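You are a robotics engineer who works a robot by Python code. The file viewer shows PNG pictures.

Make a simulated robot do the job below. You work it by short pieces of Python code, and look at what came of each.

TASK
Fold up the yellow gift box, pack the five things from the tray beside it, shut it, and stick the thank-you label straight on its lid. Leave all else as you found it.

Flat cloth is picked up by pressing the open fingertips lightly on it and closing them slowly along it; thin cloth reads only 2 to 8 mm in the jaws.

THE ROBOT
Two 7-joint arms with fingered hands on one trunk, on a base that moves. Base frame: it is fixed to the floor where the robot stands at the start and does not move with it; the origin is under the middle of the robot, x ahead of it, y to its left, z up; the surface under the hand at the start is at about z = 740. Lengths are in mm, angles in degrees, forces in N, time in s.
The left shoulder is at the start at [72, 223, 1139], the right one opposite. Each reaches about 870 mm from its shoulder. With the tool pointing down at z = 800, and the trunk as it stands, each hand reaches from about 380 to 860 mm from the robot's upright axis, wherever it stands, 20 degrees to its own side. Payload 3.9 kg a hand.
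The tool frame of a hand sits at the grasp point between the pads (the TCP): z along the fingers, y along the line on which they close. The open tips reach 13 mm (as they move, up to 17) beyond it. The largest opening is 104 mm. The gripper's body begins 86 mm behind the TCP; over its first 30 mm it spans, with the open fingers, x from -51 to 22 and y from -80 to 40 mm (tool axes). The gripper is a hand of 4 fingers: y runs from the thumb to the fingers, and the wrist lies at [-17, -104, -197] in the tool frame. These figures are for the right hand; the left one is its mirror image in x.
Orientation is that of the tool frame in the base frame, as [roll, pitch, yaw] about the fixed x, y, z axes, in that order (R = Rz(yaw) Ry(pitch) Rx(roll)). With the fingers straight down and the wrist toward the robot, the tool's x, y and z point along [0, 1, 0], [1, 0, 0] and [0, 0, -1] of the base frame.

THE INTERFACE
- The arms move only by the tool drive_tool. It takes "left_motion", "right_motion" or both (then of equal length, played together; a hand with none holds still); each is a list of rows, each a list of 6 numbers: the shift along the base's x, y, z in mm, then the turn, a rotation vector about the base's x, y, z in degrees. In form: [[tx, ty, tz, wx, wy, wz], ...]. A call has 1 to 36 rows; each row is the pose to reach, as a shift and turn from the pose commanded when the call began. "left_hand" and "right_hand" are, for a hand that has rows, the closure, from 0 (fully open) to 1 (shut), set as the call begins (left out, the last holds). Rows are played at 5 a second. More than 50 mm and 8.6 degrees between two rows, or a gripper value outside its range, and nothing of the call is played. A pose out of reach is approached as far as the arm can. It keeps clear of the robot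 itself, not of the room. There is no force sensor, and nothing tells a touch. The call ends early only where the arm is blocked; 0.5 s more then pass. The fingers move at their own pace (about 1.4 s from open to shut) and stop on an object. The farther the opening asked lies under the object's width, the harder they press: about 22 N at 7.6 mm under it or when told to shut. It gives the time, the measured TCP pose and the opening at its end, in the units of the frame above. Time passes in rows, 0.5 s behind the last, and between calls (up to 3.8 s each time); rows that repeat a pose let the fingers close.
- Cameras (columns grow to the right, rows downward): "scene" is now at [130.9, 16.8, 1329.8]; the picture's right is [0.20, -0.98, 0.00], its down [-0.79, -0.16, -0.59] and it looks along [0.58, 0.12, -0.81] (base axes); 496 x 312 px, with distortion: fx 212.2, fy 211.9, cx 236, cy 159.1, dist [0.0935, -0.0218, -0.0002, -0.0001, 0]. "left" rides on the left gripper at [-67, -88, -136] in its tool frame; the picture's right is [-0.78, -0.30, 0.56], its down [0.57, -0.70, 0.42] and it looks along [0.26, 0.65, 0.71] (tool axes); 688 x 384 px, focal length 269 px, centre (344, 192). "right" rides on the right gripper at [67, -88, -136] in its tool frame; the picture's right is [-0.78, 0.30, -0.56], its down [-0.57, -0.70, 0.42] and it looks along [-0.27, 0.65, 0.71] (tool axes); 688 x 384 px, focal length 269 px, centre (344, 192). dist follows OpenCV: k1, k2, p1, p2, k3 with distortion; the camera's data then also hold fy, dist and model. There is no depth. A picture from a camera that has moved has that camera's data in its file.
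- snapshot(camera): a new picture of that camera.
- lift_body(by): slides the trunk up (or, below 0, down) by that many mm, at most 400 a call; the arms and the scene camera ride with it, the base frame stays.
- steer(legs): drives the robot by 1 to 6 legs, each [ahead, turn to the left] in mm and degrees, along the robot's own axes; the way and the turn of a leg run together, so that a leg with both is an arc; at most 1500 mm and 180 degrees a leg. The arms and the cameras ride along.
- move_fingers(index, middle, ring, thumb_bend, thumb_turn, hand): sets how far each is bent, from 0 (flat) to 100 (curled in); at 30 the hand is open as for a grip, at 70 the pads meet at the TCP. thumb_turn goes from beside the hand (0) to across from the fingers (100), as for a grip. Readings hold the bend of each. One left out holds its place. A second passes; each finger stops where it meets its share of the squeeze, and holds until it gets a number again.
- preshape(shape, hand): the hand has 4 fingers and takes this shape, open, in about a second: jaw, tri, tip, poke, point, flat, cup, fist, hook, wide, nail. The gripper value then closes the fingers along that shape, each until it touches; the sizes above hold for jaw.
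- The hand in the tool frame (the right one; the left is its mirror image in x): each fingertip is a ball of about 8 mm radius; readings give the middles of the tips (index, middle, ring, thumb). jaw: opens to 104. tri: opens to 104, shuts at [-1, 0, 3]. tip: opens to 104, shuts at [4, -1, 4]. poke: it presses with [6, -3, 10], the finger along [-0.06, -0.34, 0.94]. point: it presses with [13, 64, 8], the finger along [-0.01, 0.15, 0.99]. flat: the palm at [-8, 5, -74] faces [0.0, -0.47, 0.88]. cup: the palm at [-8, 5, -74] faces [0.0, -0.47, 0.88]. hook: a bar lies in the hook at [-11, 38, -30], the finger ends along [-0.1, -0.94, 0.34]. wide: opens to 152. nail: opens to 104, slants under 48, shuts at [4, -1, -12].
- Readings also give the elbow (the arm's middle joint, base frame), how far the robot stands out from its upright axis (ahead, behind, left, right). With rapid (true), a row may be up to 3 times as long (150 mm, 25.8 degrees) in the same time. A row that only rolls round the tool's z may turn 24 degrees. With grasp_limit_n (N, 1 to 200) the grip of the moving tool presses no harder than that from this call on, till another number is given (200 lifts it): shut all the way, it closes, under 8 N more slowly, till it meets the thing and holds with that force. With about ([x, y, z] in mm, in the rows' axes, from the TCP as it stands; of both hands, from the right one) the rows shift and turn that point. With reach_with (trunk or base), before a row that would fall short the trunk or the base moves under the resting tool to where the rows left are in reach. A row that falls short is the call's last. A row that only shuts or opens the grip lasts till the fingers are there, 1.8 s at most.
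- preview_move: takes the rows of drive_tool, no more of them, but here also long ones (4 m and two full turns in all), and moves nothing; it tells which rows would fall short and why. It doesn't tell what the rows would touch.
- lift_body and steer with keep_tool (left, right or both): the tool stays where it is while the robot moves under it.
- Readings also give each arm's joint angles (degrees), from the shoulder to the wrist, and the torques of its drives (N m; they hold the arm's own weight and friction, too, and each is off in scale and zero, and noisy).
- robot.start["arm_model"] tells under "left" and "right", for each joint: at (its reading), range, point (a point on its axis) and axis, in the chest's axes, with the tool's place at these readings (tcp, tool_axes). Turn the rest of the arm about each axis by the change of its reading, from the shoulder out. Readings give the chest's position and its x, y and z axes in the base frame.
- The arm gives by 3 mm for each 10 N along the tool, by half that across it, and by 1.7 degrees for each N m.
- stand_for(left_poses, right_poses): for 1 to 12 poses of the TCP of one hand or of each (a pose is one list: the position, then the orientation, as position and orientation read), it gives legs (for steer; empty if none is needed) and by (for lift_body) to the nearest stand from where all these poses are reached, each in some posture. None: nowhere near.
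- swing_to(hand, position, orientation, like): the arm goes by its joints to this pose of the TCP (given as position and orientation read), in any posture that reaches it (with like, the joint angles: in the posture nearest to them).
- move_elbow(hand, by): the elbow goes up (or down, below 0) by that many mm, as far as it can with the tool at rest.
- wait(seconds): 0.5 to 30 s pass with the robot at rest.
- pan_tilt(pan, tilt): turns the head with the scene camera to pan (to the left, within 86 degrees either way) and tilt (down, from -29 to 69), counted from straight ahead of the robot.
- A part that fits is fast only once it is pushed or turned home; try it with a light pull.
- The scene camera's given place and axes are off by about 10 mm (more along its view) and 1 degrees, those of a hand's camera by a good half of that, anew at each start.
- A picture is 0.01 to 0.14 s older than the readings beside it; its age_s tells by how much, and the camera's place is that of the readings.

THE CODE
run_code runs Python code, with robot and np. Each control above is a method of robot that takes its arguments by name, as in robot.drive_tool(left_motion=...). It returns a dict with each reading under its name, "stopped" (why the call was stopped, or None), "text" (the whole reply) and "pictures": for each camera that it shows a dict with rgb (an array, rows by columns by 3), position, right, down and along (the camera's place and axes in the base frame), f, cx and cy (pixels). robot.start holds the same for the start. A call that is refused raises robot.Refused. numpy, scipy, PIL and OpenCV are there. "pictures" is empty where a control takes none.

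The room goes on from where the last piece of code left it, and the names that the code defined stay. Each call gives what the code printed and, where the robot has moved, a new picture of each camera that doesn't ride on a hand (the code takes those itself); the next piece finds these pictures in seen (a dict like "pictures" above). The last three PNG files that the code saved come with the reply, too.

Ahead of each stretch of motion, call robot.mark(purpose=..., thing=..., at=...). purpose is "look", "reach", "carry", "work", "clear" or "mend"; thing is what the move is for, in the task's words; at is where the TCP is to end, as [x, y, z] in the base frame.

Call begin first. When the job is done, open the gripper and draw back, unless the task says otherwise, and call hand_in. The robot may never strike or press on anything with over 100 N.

Request:
begin()

```text
The code runs in /workdir/runs/start0.
time_s: 0.0
left_position: [481.1, 366.3, 1005.5]
left_orientation: [-179.9, 0.0, 90.0]
left_width: 103.7
left_shape: jaw
left_bend: [30.0, 30.0, 30.0, 30.0, 98.0]
left_fingertips: [[-12.1, 59.6, 2.7], [11.3, 59.7, 4.4], [34.6, 60.8, 0.0], [0.1, -60.4, 1.2]]
left_joint angles: [6.4, 50.0, 17.0, 133.9, 51.2, -100.0, 25.1]
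left_joint torques: [8.3, 10.47, 6.66, 3.3, -0.71, 0.52, -0.11]
left_elbow: [125.3, 447.8, 965.4]
right_position: [529.0, -176.1, 981.9]
right_orientation: [180.0, 0.0, 89.9]
right_width: 103.5
right_shape: jaw
right_bend: [30.0, 30.0, 30.0, 30.0, 98.0]
right_fingertips: [[12.4, 58.5, 2.9], [-10.9, 60.5, 4.0], [-34.6, 59.2, 0.2], [-0.9, -60.1, 1.3]]
right_joint angles: [26.1, 9.5, -11.1, 126.7, 4.1, -113.9, 21.4]
right_joint torques: [13.03, 0.39, 1.13, 4.48, -0.65, 0.81, -0.12]
right_elbow: [230.8, -251.9, 895.0]
trunk travel left (down, up): [-591.0, 349.0]
robot x, y, heading: [-1.0, 2.7, -0.1]
stands out: [606.0, 235.0, 528.0, 314.0]
chest position: [0.1, -0.1, 1137.5]
chest axes: [[1.0, 0.0, -0.0001], [0.0, 1.0, -0.0001], [0.0001, 0.0001, 1.0]]
head pan, tilt: [11.7, 53.6]
at 0 s; pictures: scene
```

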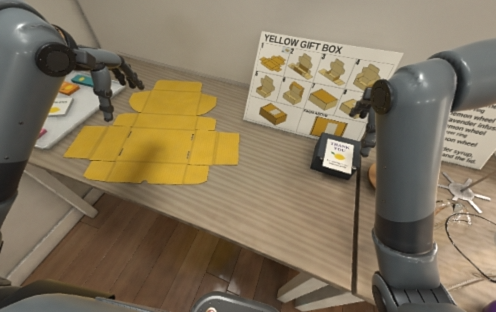

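```python
from PIL import Image
import cv2, json
def save(p,name,s=1):
    im=Image.fromarray(p['rgb']) if isinstance(p,dict) else Image.fromarray(p)
    if s!=1: im=im.resize((int(im.width*s),int(im.height*s)),Image.LANCZOS)
    im.save(name)
print({k:(v if k not in('pictures','text','arm_model') else '...') for k,v in robot.start.items()})
print(robot.start['arm_model'])
P={}
for c in ['scene','left','right']:
    r=robot.snapshot(camera=c); p=r['pictures'][c]; P[c]=p
    print(c,{k:v for k,v in p.items() if k!='rgb'})
    save(p,c+'.png',3 if c=='scene' else 2)
```

```text
{'stopped': None, 'text': '...', 'time_s': 0.0, 'left_position': [481.1, 366.3, 1005.5], 'left_orientation': [-179.9, 0.0, 90.0], 'left_width': 103.7, 'left_shape': 'jaw', 'left_bend': [30.0, 30.0, 30.0, 30.0, 98.0], 'left_fingertips': [[-12.1, 59.6, 2.7], [11.3, 59.7, 4.4], [34.6, 60.8, 0.0], [0.1, -60.4, 1.2]], 'left_joint angles': [6.4, 50.0, 17.0, 133.9, 51.2, -100.0, 25.1], 'left_joint torques': [8.3, 10.47, 6.66, 3.3, -0.71, 0.52, -0.11], 'left_elbow': [125.3, 447.8, 965.4], 'right_position': [529.0, -176.1, 981.9], 'right_orientation': [180.0, 0.0, 89.9], 'right_width': 103.5, 'right_shape': 'jaw', 'right_bend': [30.0, 30.0, 30.0, 30.0, 98.0], 'right_fingertips': [[12.4, 58.5, 2.9], [-10.9, 60.5, 4.0], [-34.6, 59.2, 0.2], [-0.9, -60.1, 1.3]], 'right_joint angles': [26.1, 9.5, -11.1, 126.7, 4.1, -113.9, 21.4], 'right_joint torques': [13.03, 0.39, 1.13, 4.48, -0.65, 0.81, -0.12], 'right_elbow': [230.8, -251.9, 895.0], 'trunk travel left (down, up)': [-591.0, 349.0], 'robot x, y, heading': [-1.0, 2.7, -0.1], 'stands out': [606.0, 235.0, 528.0, 314.0], 'chest position': [0.1, -0.1, 1137.5], 'chest axes': [[1.0, 0.0, -0.0001], [0.0, 1.0, -0.0001], [0.0001, 0.0001, 1.0]], 'head pan, tilt': [11.7,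 53.6], 'pictures': '...', 'arm_model': '...'}
{'left': {'at': [6.37, 50.04, 16.99, 133.9, 51.22, -100.02, 25.09], 'range': [[-66.0, 170.0], [-23.0, 147.0], [-147.0, 147.0], [2.0, 144.0], [-164.0, 164.0], [-115.0, 115.0], [-172.0, 172.0]], 'point': [[69.8, 153.4, 0.1], [72.1, 222.9, 0.2], [80.2, 289.3, -55.1], [126.9, 448.8, -174.4], [214.4, 422.9, -107.7], [376.0, 381.8, 64.7], [409.1, 381.8, 20.7]], 'axis': [[0.0, -0.9553, -0.2956], [0.9938, -0.0328, 0.1062], [-0.0933, -0.765, 0.6373], [0.348, -0.6247, -0.699], [-0.6074, 0.4177, -0.6757], [-0.3387, -0.9056, -0.2553], [-0.6019, 0.0, 0.7986]], 'slides': [False, False, False, False, False, False, False], 'tcp': [480.5, 365.0, -131.9], 'tool_axes': [[0.0, 1.0, 0.0001], [1.0, 0.0, 0.0001], [0.0001, 0.0001, -1.0]]}, 'right': {'at': [26.12, 9.49, -11.07, 126.72, 4.1, -113.87, 21.43], 'range': [[-66.0, 170.0], [-23.0, 147.0], [-147.0, 147.0], [2.0, 144.0], [-164.0, 164.0], [-115.0, 115.0], [-172.0, 172.0]], 'point': [[69.8, -153.6, 0.1], [78.9, -222.5, 2.1], [116.7, -234.2, -75.1], [231.0, -252.1, -243.9], [304.5, -213.3, -167.3], [423.6, -193.1, 39.9], [456.7, -193.1, -4.0]], 'axis': [[0.0, -0.9554, 0.2954], [-0.8978, -0.1301, -0.4208], [0.4365, -0.1348, -0.8896], [0.2302, -0.9391, 0.2553], [0.4363, 0.3341, 0.8355], [0.2918, -0.9309, 0.2198], [0.6019, 0.0001, -0.7986]], 'slides': [False, False, False, False, False, False, False], 'tcp': [528.0, -176.3, -156.6], 'tool_axes': [[0.0, 1.0, 0.0001], [1.0, 0.0, 0.0001], [0.0001, 0.0001, -1.0]]}}
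scene {'position': array([ 130.9,   16.8, 1329.8]), 'right': array([ 2.021e-01, -9.794e-01,  1.000e-04]), 'down': array([-0.7888, -0.1628, -0.5927]), 'along': array([ 0.5805,  0.1197, -0.8054]), 'f': 212.2, 'cx': 236.0, 'cy': 159.1, 'fy': 211.9, 'dist': array([ 0.0935, -0.0218, -0.0002, -0.0001,  0.    ]), 'model': 'radial', 'age_s': 0.023}
left {'position': array([ 393.3,  297.6, 1143.7]), 'right': array([-0.297 , -0.7761, -0.5563]), 'down': array([-0.7008,  0.5728, -0.425 ]), 'along': array([ 0.6485,  0.2636, -0.7141]), 'f': 269.3, 'cx': 344.0, 'cy': 192.0, 'age_s': 0.024}
right {'position': array([ 439.5, -108.5, 1118.6]), 'right': array([ 0.297 , -0.7762,  0.5562]), 'down': array([-0.7007, -0.5729, -0.4253]), 'along': array([ 0.6487, -0.2634, -0.714 ]), 'f': 269.3, 'cx': 344.0, 'cy': 192.0, 'age_s': 0.035}
at 0 s; pictures: scene.png, left.png, right.png
```

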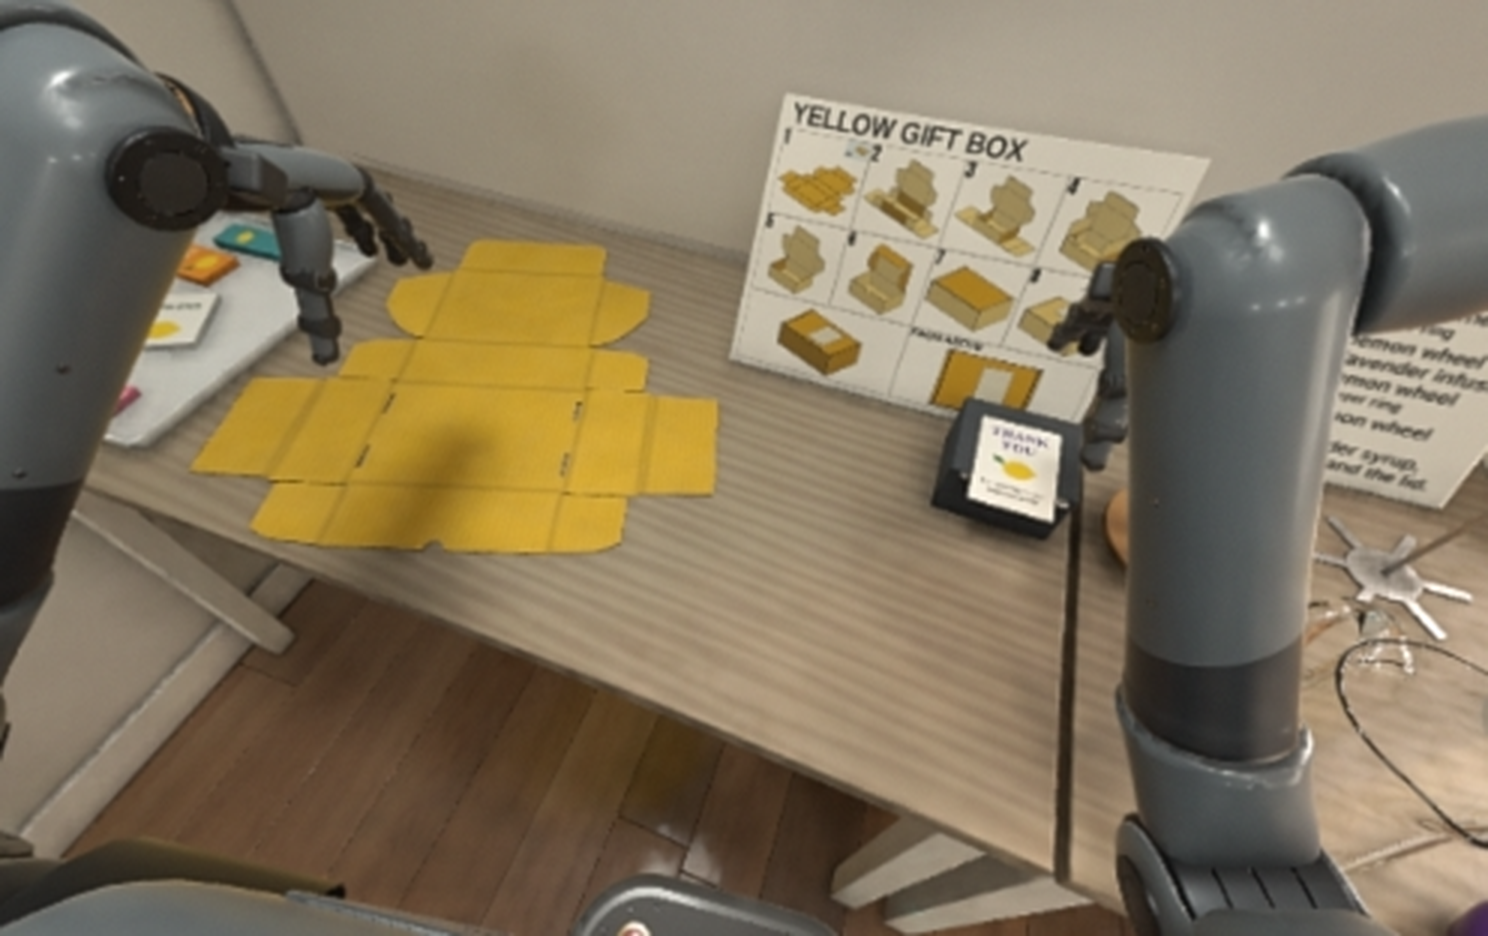

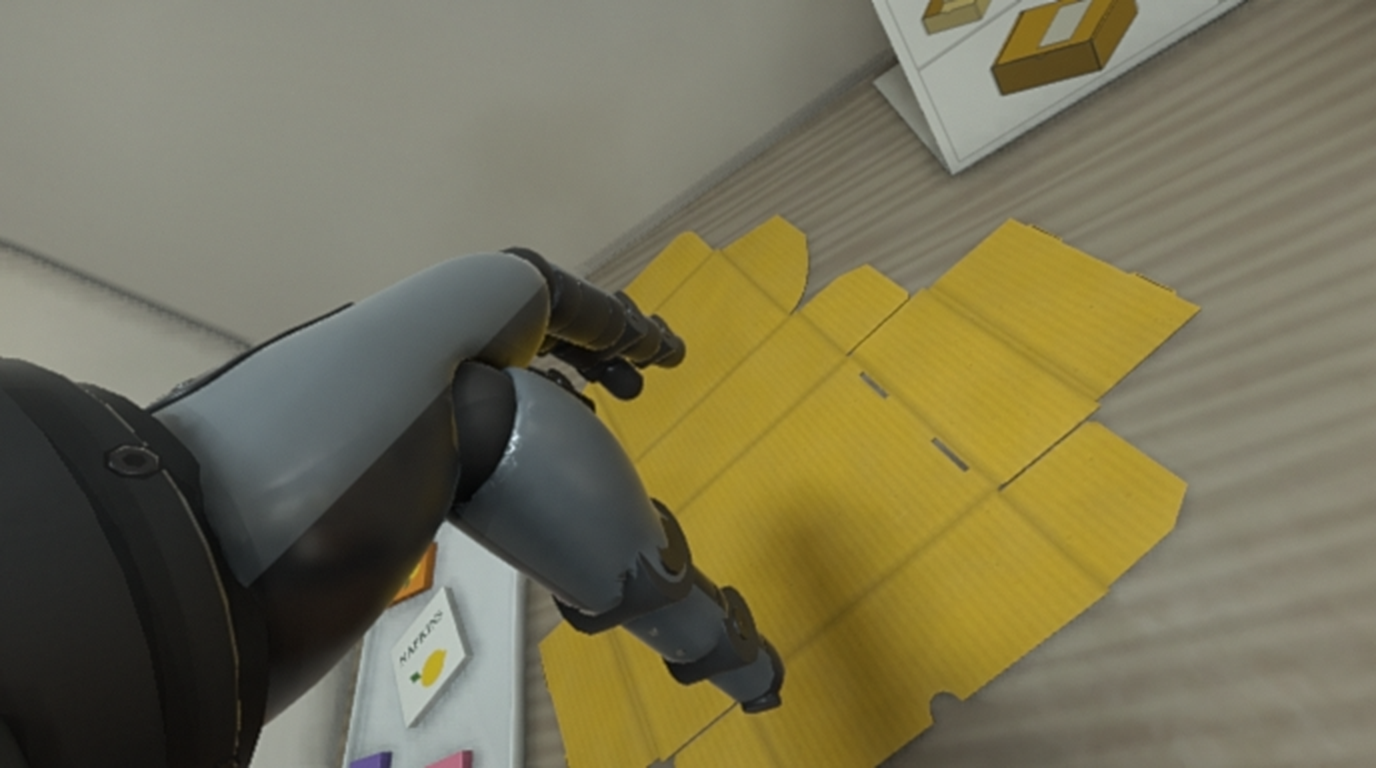

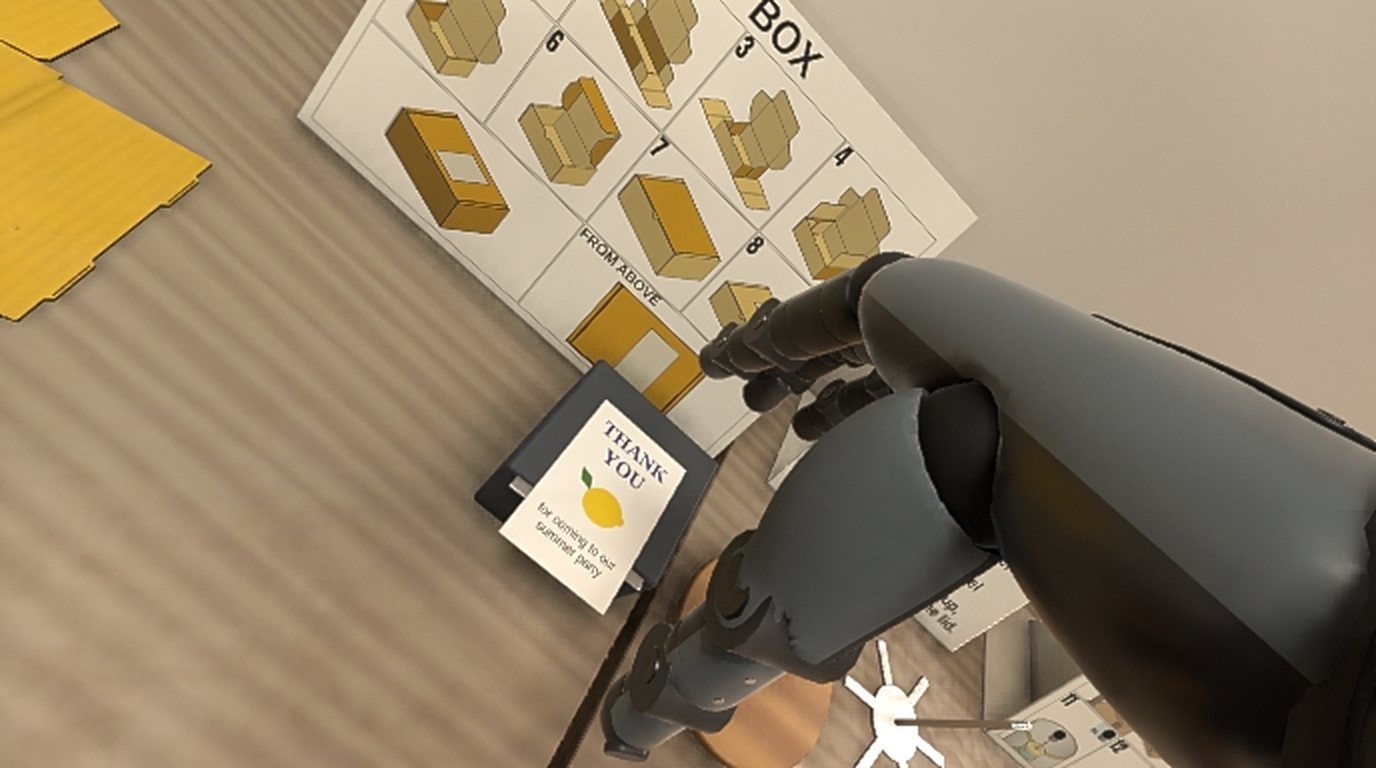

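```python
from scipy.spatial.transform import Rotation as Rot
def Kd(p):
    K=np.array([[p['f'],0,p['cx']],[0,p.get('fy',p['f']),p['cy']],[0,0,1.]])
    d=np.array(p.get('dist',np.zeros(5)),float)
    return K,d
def Rc(p): return np.array([p['right'],p['down'],p['along']],float)
def proj(p,X):
    X=np.asarray(X,float).reshape(-1,3)
    c=(X-p['position'])@Rc(p).T
    K,d=Kd(p)
    x=c[:,0]/c[:,2];y=c[:,1]/c[:,2];r2=x*x+y*y
    k=1+d[0]*r2+d[1]*r2**2+d[4]*r2**3
    xd=x*k+2*d[2]*x*y+d[3]*(r2+2*x*x); yd=y*k+d[2]*(r2+2*y*y)+2*d[3]*x*y
    uv=np.stack([K[0,0]*xd+K[0,2],K[1,1]*yd+K[1,2]],1)
    uv[(c[:,2]<=1)|(r2>3.2)]=-1000
    return uv
def ray(p,uv):
    K,d=Kd(p)
    n=cv2.undistortPoints(np.array(uv,float).reshape(-1,1,2),K,d).reshape(-1,2)
    v=np.c_[n,np.ones(len(n))]@Rc(p)
    return v/np.linalg.norm(v,axis=1,keepdims=True)
def onz(p,uv,z):
    v=ray(p,uv); t=(z-p['position'][2])/v[:,2]
    return p['position']+v*t[:,None]
def tri(obs):
    A=np.zeros((3,3));b=np.zeros(3)
    for p,uv in obs:
        v=ray(p,uv)[0];M=np.eye(3)-np.outer(v,v);A+=M;b+=M@p['position']
    X=np.linalg.solve(A,b)
    return X,[float(np.linalg.norm(np.cross(X-p['position'],ray(p,uv)[0]))) for p,uv in obs]
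def avg(c,n=8):
    ps=[robot.snapshot(camera=c)['pictures'][c] for i in range(n)]
    p=dict(ps[-1]); p['rgb']=np.mean([q['rgb'].astype(float) for q in ps],0).round().astype(np.uint8); return p
def ortho(p,z,xr,yr,s=2,grid=50):
    xs=np.arange(xr[1],xr[0],-1/s); ys=np.arange(yr[1],yr[0],-1/s)
    Y,X=np.meshgrid(ys,xs)
    uv=proj(p,np.stack([X.ravel(),Y.ravel(),np.full(X.size,z)],1)).astype(np.float32)
    im=cv2.remap(p['rgb'],uv[:,0].reshape(X.shape),uv[:,1].reshape(X.shape),cv2.INTER_CUBIC)
    if grid:
        for x in range(int(np.ceil(xr[0]/grid))*grid,int(xr[1]),grid):
            r=int((xr[1]-x)*s); cv2.line(im,(0,r),(12,r),(255,0,0),1); cv2.putText(im,str(x),(14,r+4),0,0.4,(255,0,0),1)
            for y in range(int(np.ceil(yr[0]/grid))*grid,int(yr[1]),grid):
                c=int((yr[1]-y)*s); cv2.drawMarker(im,(c,r),(0,0,255),cv2.MARKER_CROSS,6,1)
        for y in range(int(np.ceil(yr[0]/grid))*grid,int(yr[1]),grid):
            c=int((yr[1]-y)*s); cv2.putText(im,str(y),(c-12,12),0,0.4,(255,0,0),1)
    return im
P0={c:avg(c,6) for c in ['scene','left','right']}
save(ortho(P0['scene'],740,(250,950),(-350,850),1.2),'o1.png')
save(ortho(P0['left'],740,(300,900),(0,800),1.8),'o2.png')
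def warp(p,q,w,h):
    H=cv2.getPerspectiveTransform(np.float32([[0,0],[w,0],[w,h],[0,h]]),np.float32(q))
    return cv2.warpPerspective(p['rgb'],H,(w,h),flags=cv2.INTER_CUBIC|cv2.WARP_INVERSE_MAP)
a=warp(P0['scene'],np.array([[786,93],[1211,158],[1085,440],[729,357]])/3-.33,1000,750)
im=P0['right']['rgb']
M=cv2.getRotationMatrix2D((300,80),45,3.6); M[:,2]+=np.array([750-300,560-80])
b=cv2.warpAffine(im,M,(1500,1150),flags=cv2.INTER_CUBIC)
save(b,'card.png')
```

```text
at 0 s; pictures: o1.png, o2.png, card.png
```

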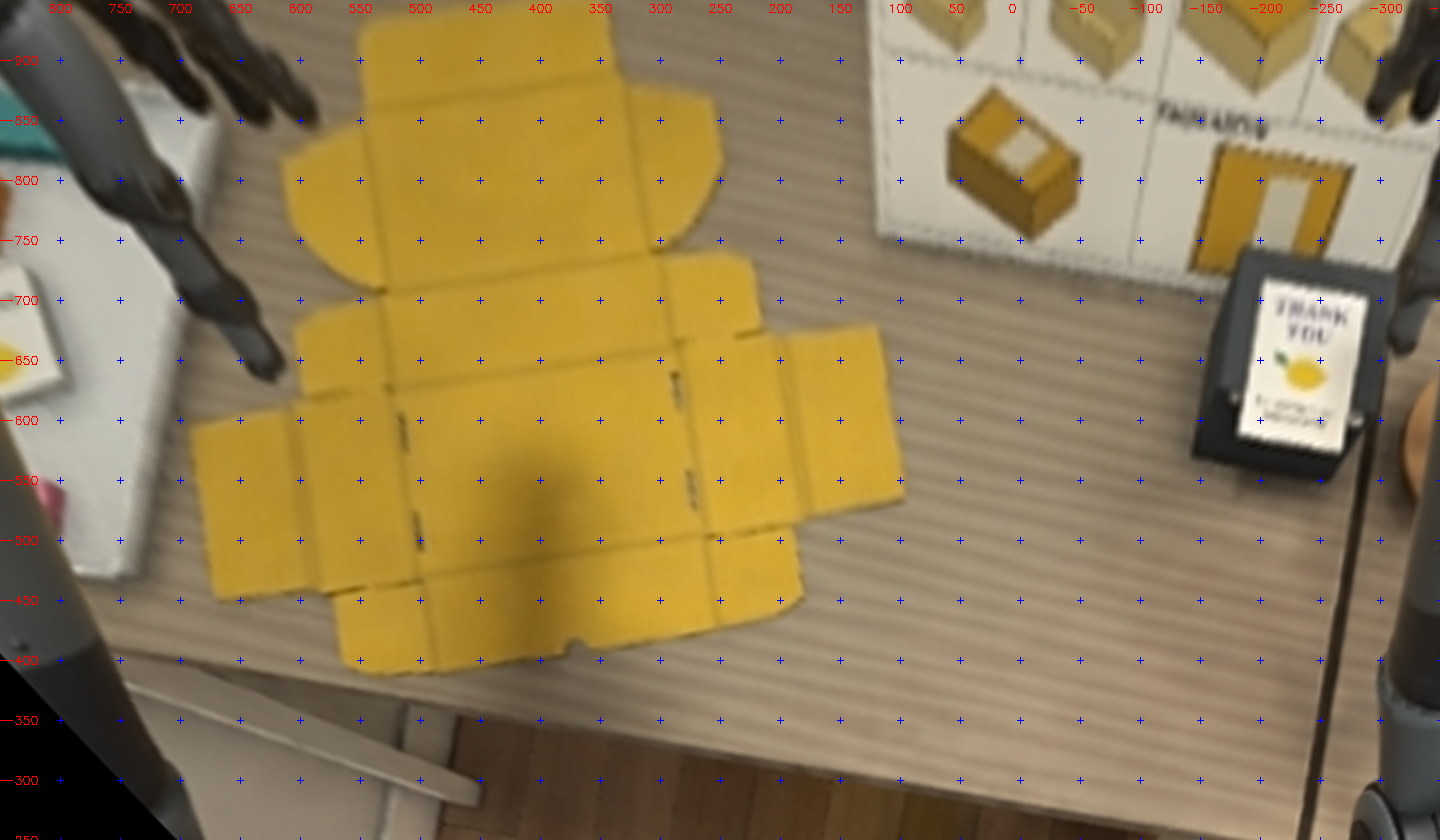

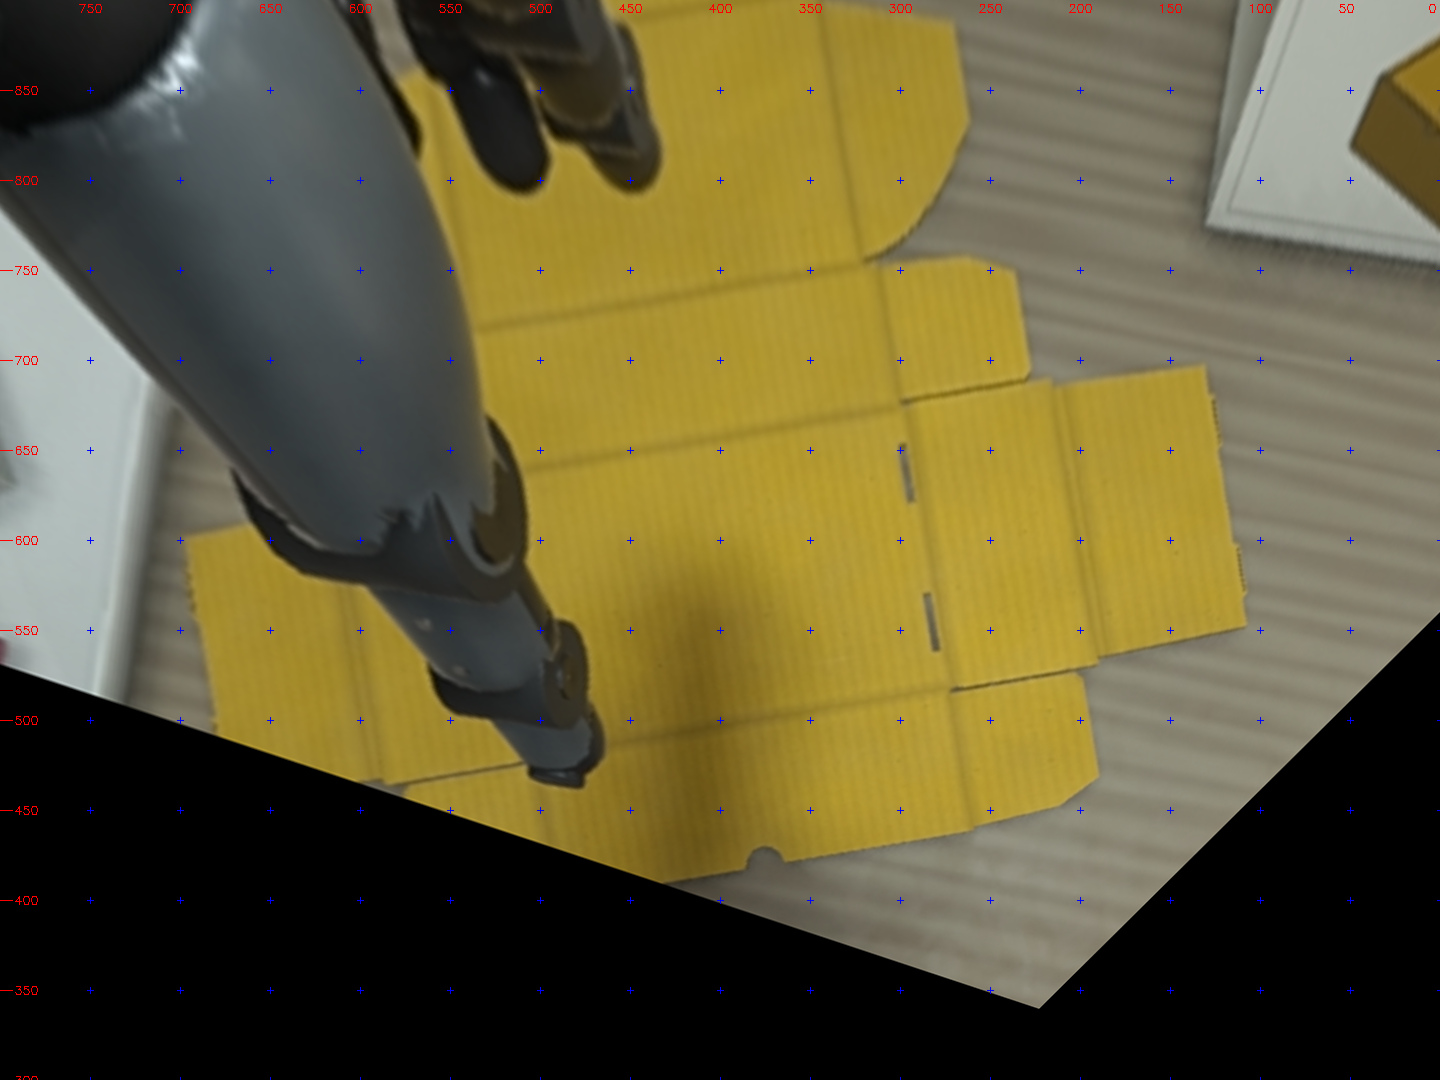

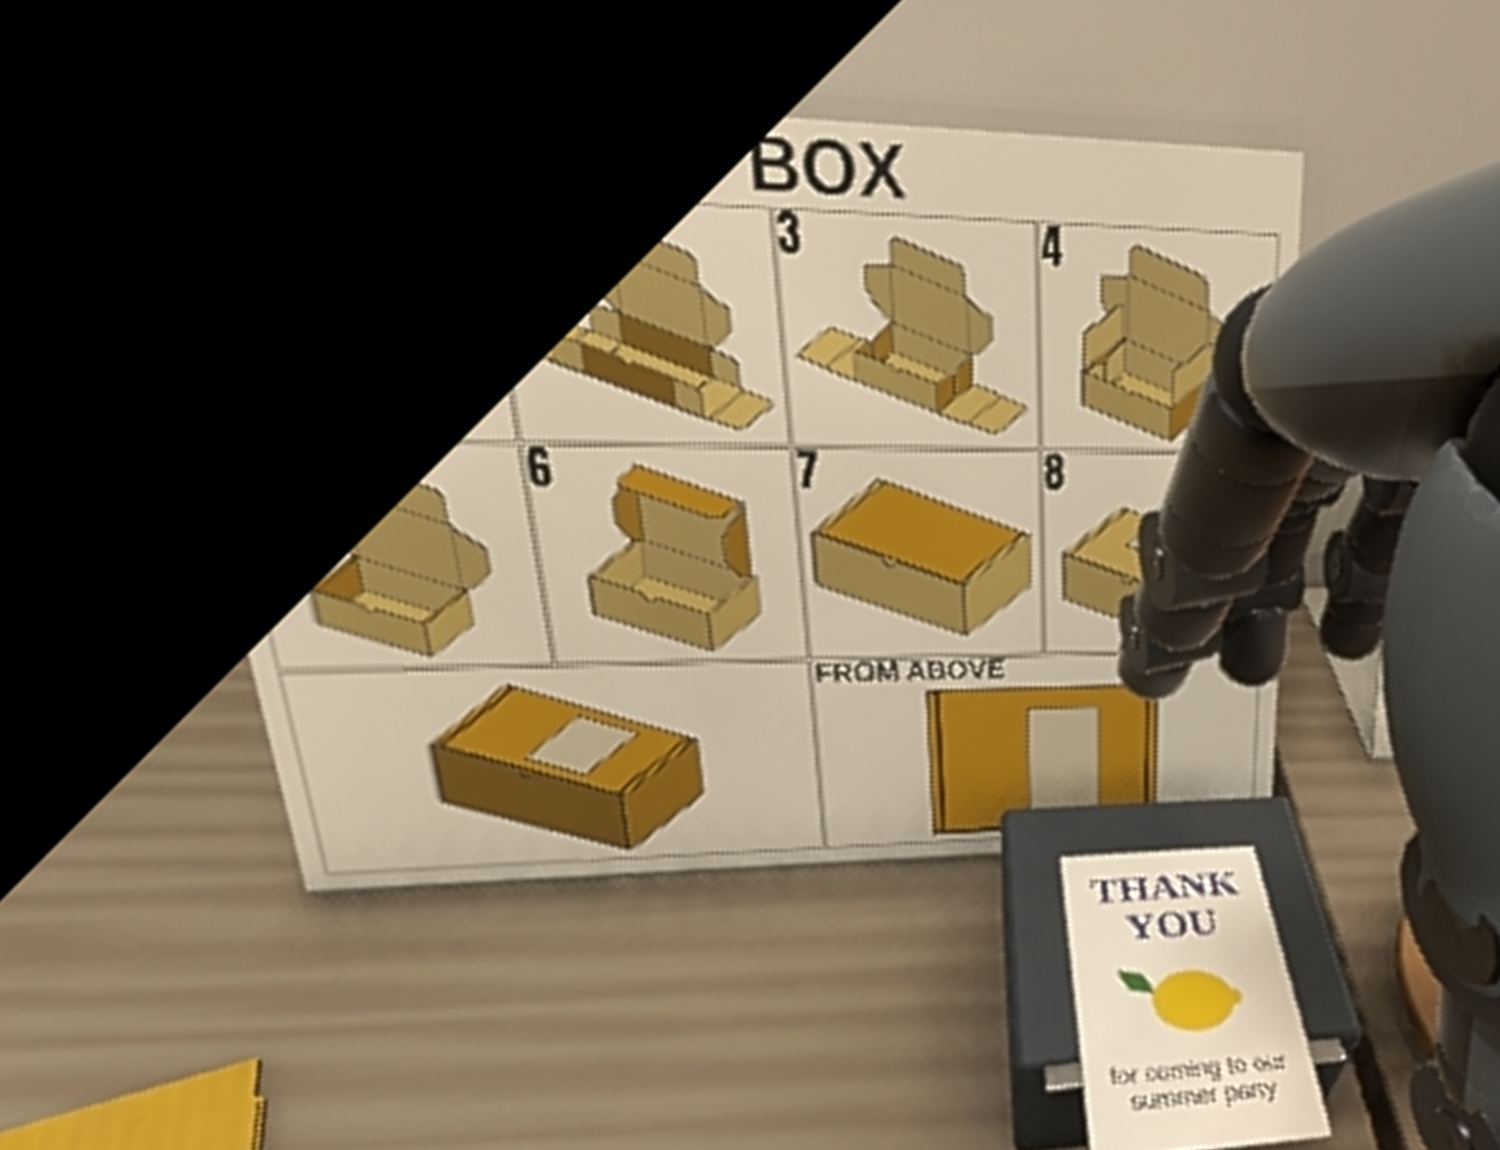

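```python
save(a,'card_scene.png',1.4)
# right cam: card corners
q=np.array([[0,0],[977,217],[715,470],[299,118]])/2
im=P0['right']['rgb']
# homography from features: use grid points in right image
def crop(p,x0,y0,x1,y1,s,name=None,rot=0):
    im=p['rgb'][y0:y1,x0:x1]
    I=Image.fromarray(im).resize((int((x1-x0)*s),int((y1-y0)*s)),Image.BICUBIC)
    if rot: I=I.rotate(rot,Image.BICUBIC,expand=True)
    if name: I.save(name)
    return I
crop(P0['right'],180,0,460,170,5,'c1.png',rot=0)
crop(P0['right'],220,130,380,320,6,'c2.png')
```

```text
at 0 s; pictures: card_scene.png, c1.png, c2.png
```

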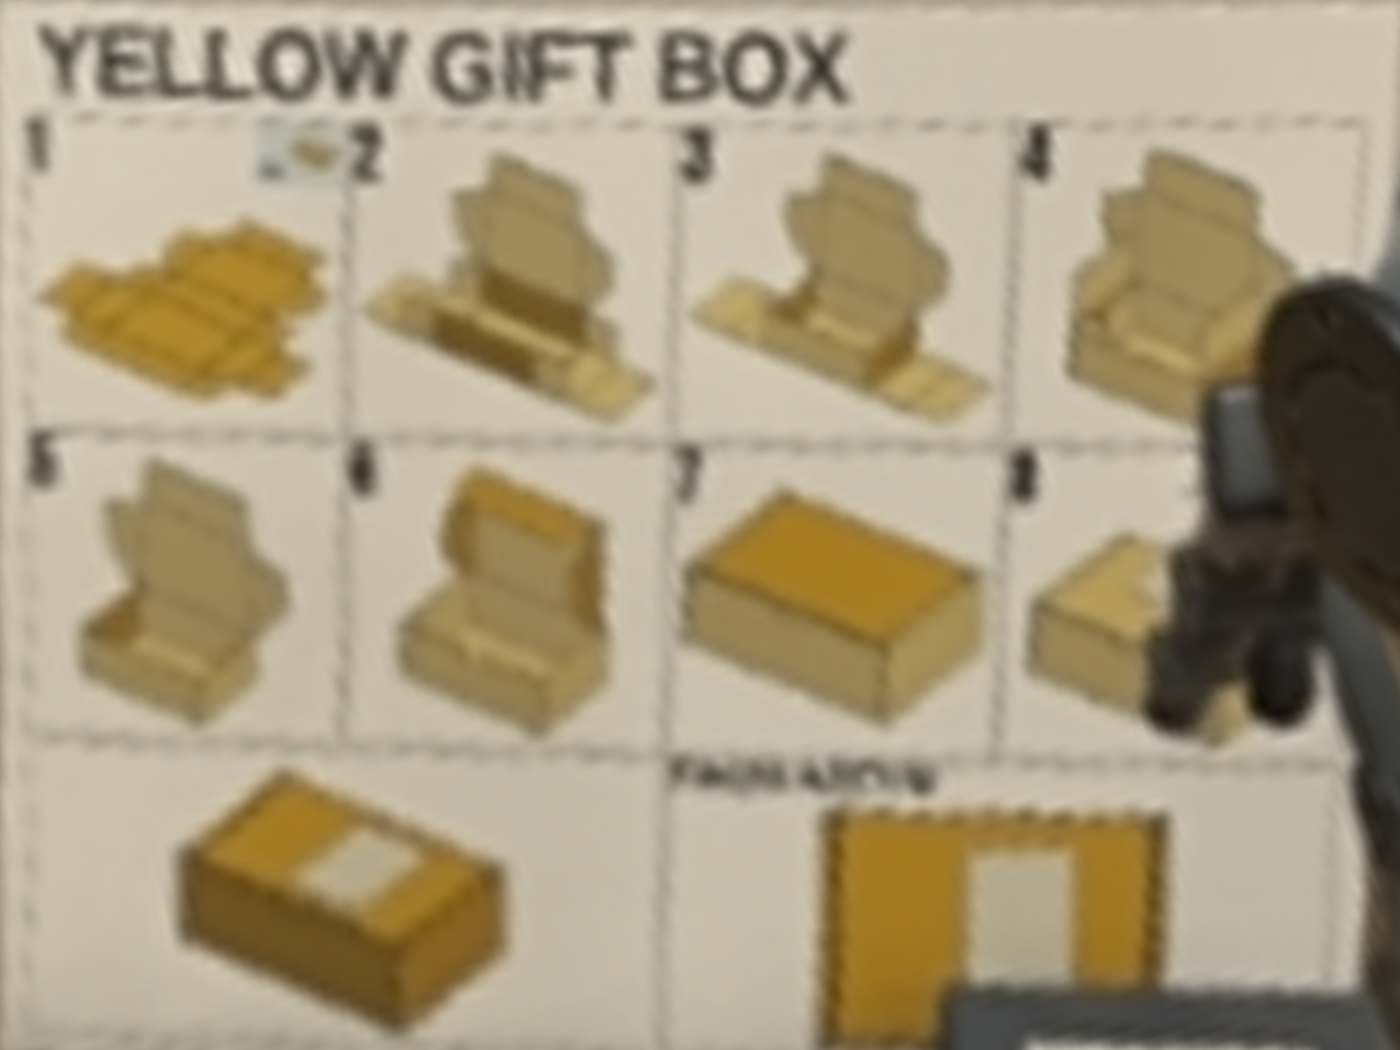

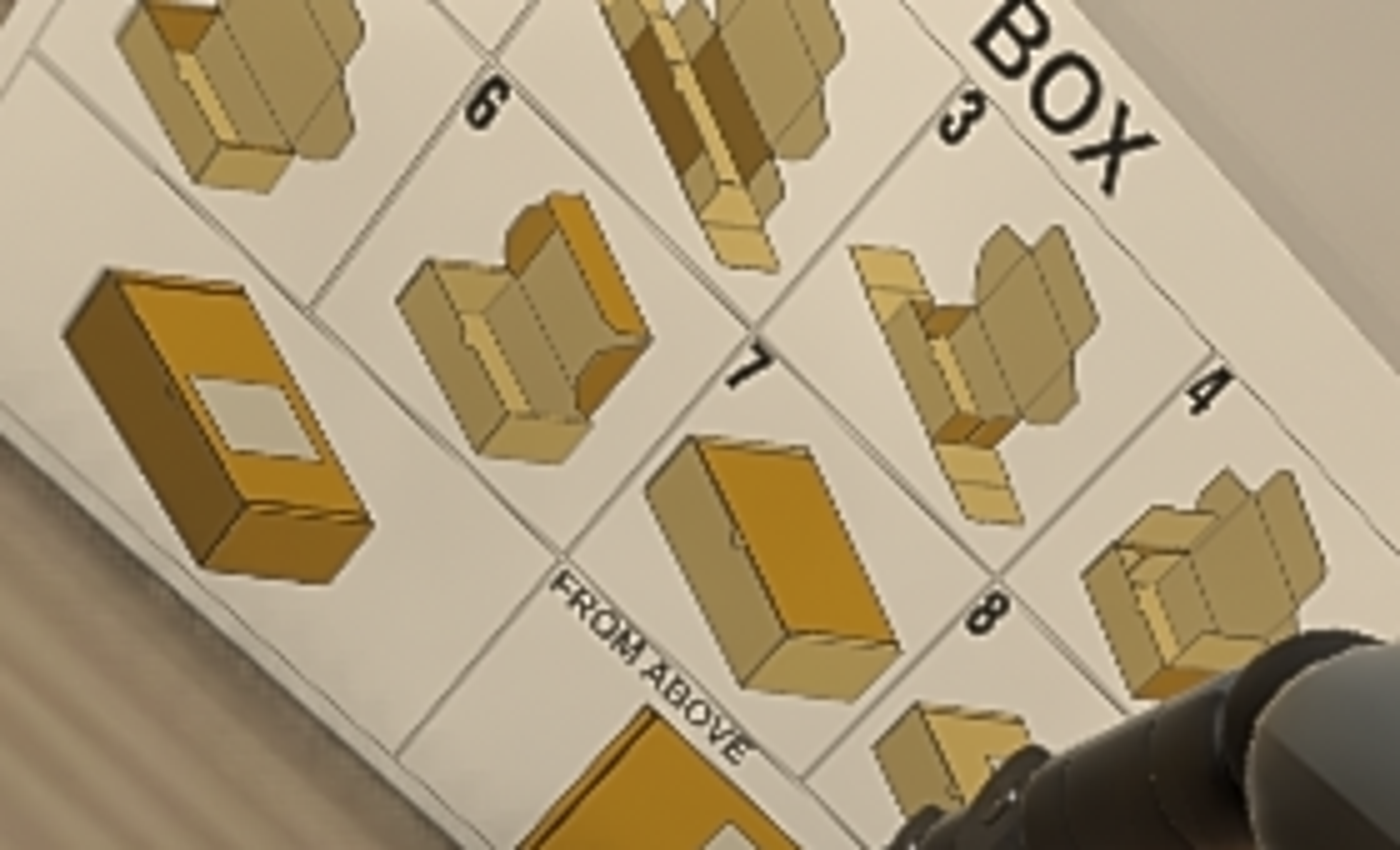

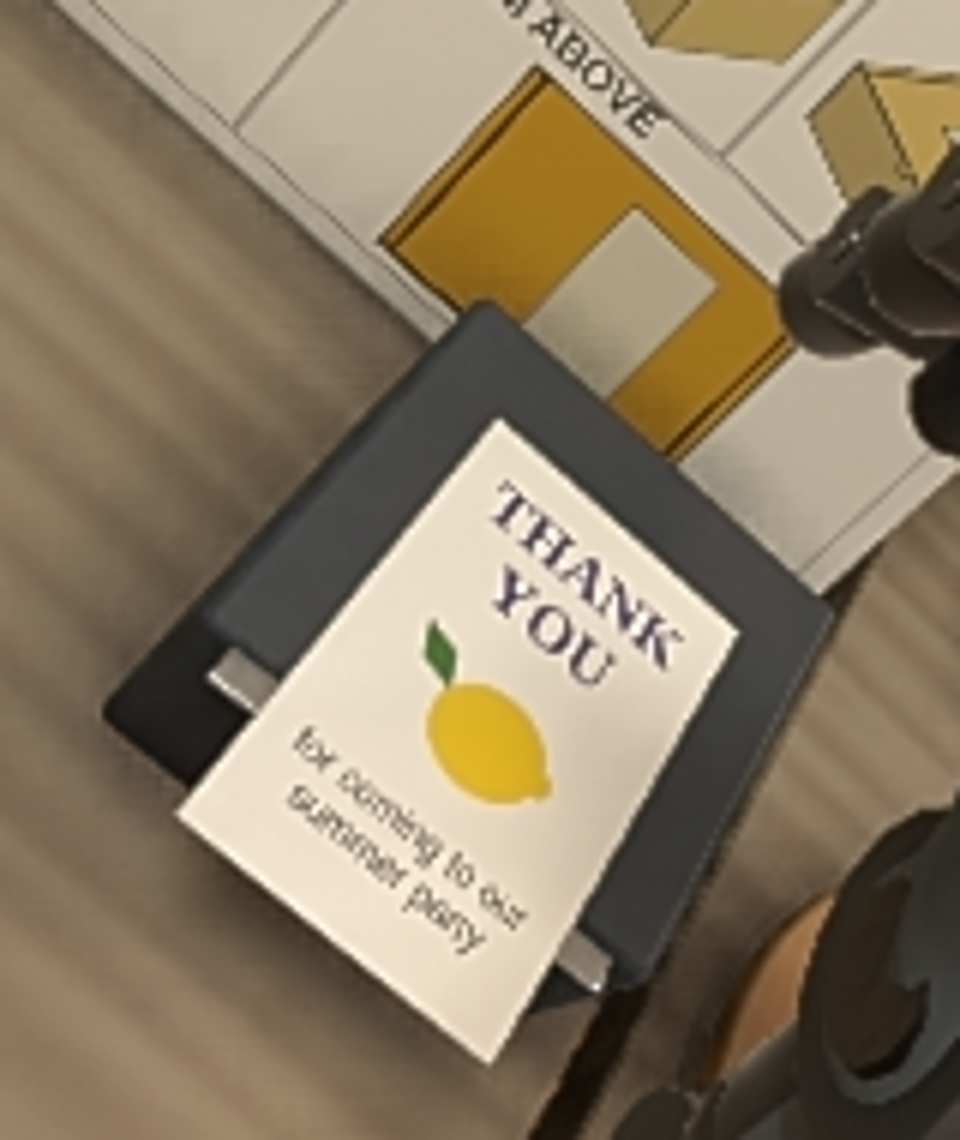

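```python
crop(P0['right'],0,0,130,175,7,'c1.png')
crop(P0['left'],420,90,620,320,5,'c2.png')
crop(P0['scene'],40,60,260,200,6.5,'c3.png')
print([m for m in dir(robot) if not m.startswith('_')])
```

```text
['Refused', 'start']
at 0 s; pictures: c1.png, c2.png, c3.png
```

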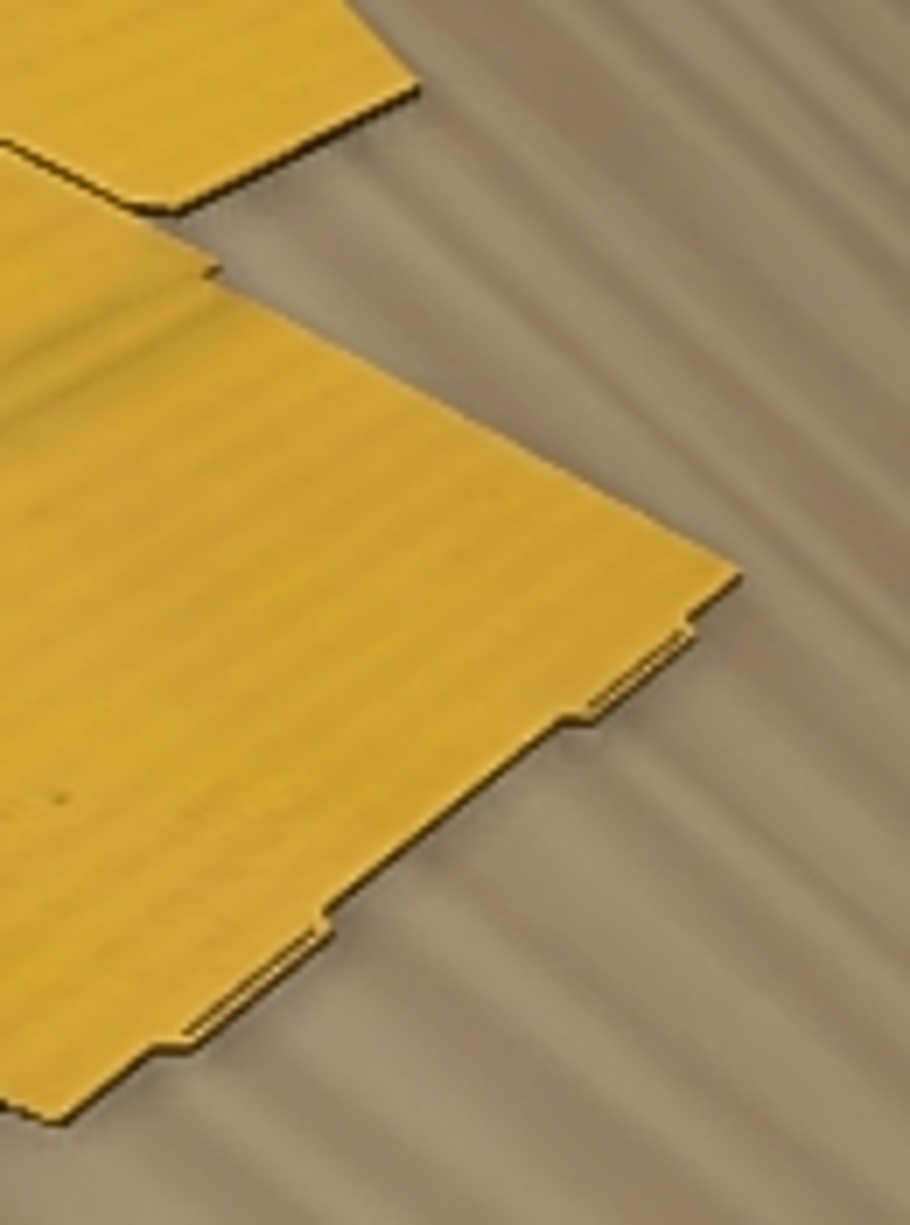

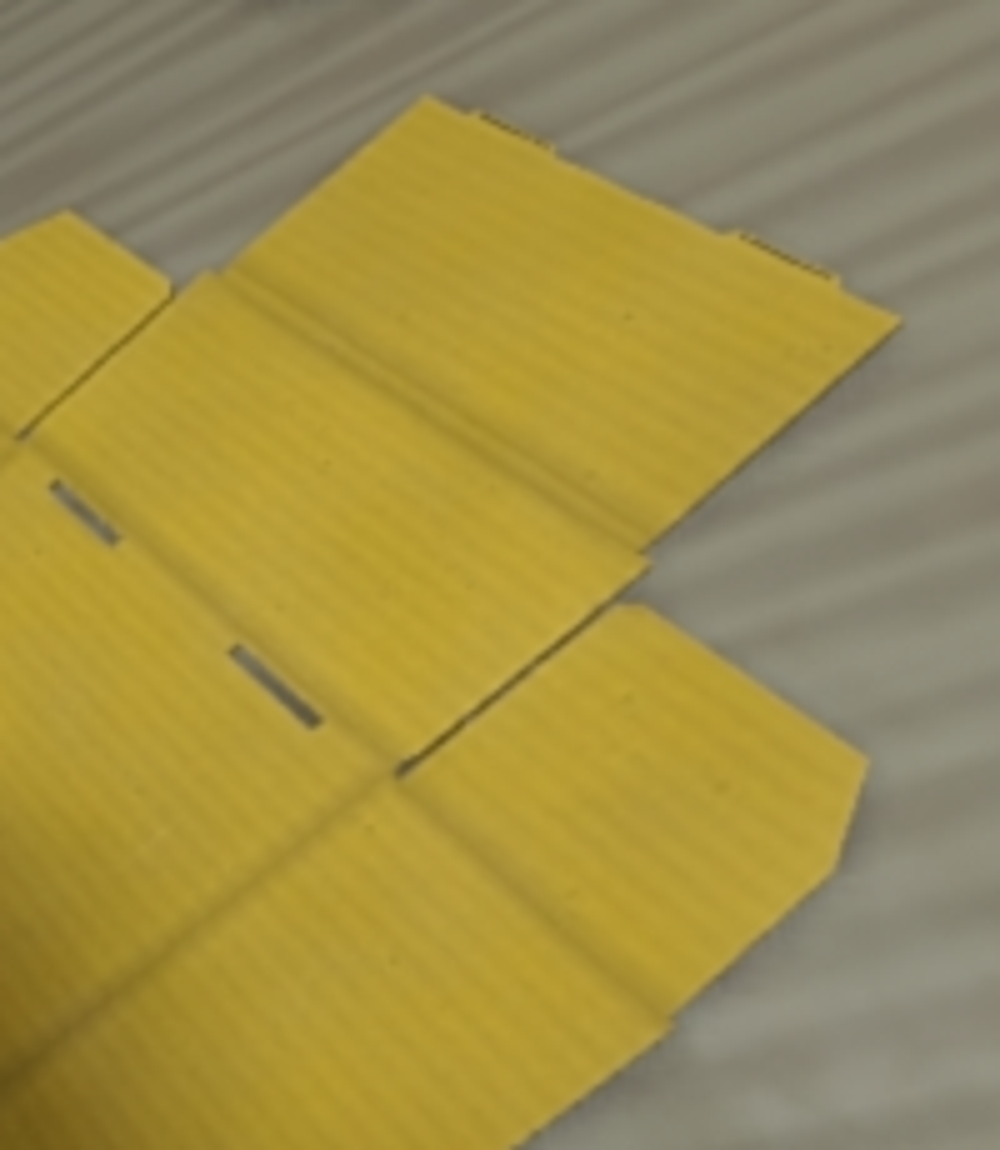

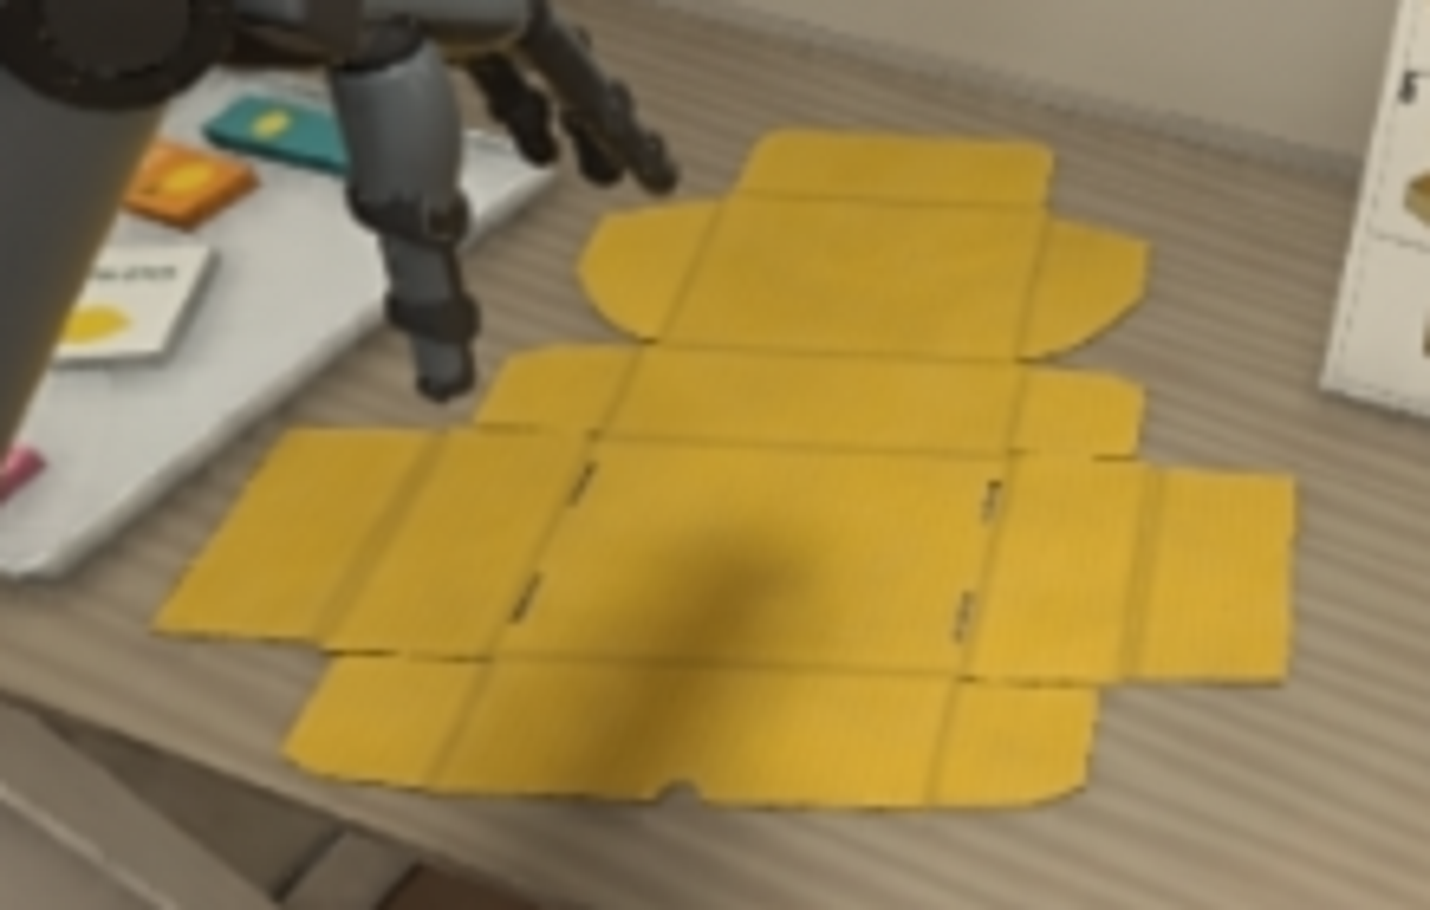

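```python
A=crop(P0['left'],270,110,410,370,4.4); B=crop(P0['right'],285,140,440,384,4.4)
I=Image.new('RGB',(A.width+B.width,max(A.height,B.height)));I.paste(A,(0,0));I.paste(B,(A.width,0))
I=Image.fromarray((255*(np.array(I)/255.)**0.55).astype(np.uint8)); I.save('c1.png')
s=P0['scene']
print('table edge',onz(s,np.array([[80,485],[600,685],[1060,882]])/3,740).round())
print('back edge',onz(s,np.array([[350,160],[740,262]])/3,740).round())
for z in (0,200,300): print('base',z,onz(s,np.array([[660,878],[580,920],[835,930]])/3,z).round())
print('skirting',onz(s,np.array([[50,865],[310,578]])/3,0).round())
print('leg',onz(s,np.array([[285,645]])/3,0).round(),onz(s,np.array([[840,900],[900,930]])/3,0).round())
save(ortho(P0['scene'],0,(-100,1400),(-600,1500),0.7,100),'o1.png')
save(ortho(P0['left'],745,(450,1100),(500,1300),1.6),'o2.png')
```

```text
table edge [[ 410.  761.  740.]
 [ 304.  154.  740.]
 [ 237. -234.  740.]]
back edge [[1090.  837.  740.]
 [ 962.  139.  740.]]
base 0 [[ 226.  121.    0.]
 [ 145.  238.    0.]
 [ 218. -180.    0.]]
base 200 [[ 212.  106.  200.]
 [ 143.  205.  200.]
 [ 205. -151.  200.]]
base 300 [[ 205.   98.  300.]
 [ 142.  188.  300.]
 [ 199. -136.  300.]]
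skirting [[  64. 1141.    0.]
 [ 631. 1036.    0.]]
leg [[480. 997.   0.]] [[ 260. -186.    0.]
 [ 242. -285.    0.]]
at 0 s; pictures: c1.png, o1.png, o2.png
```

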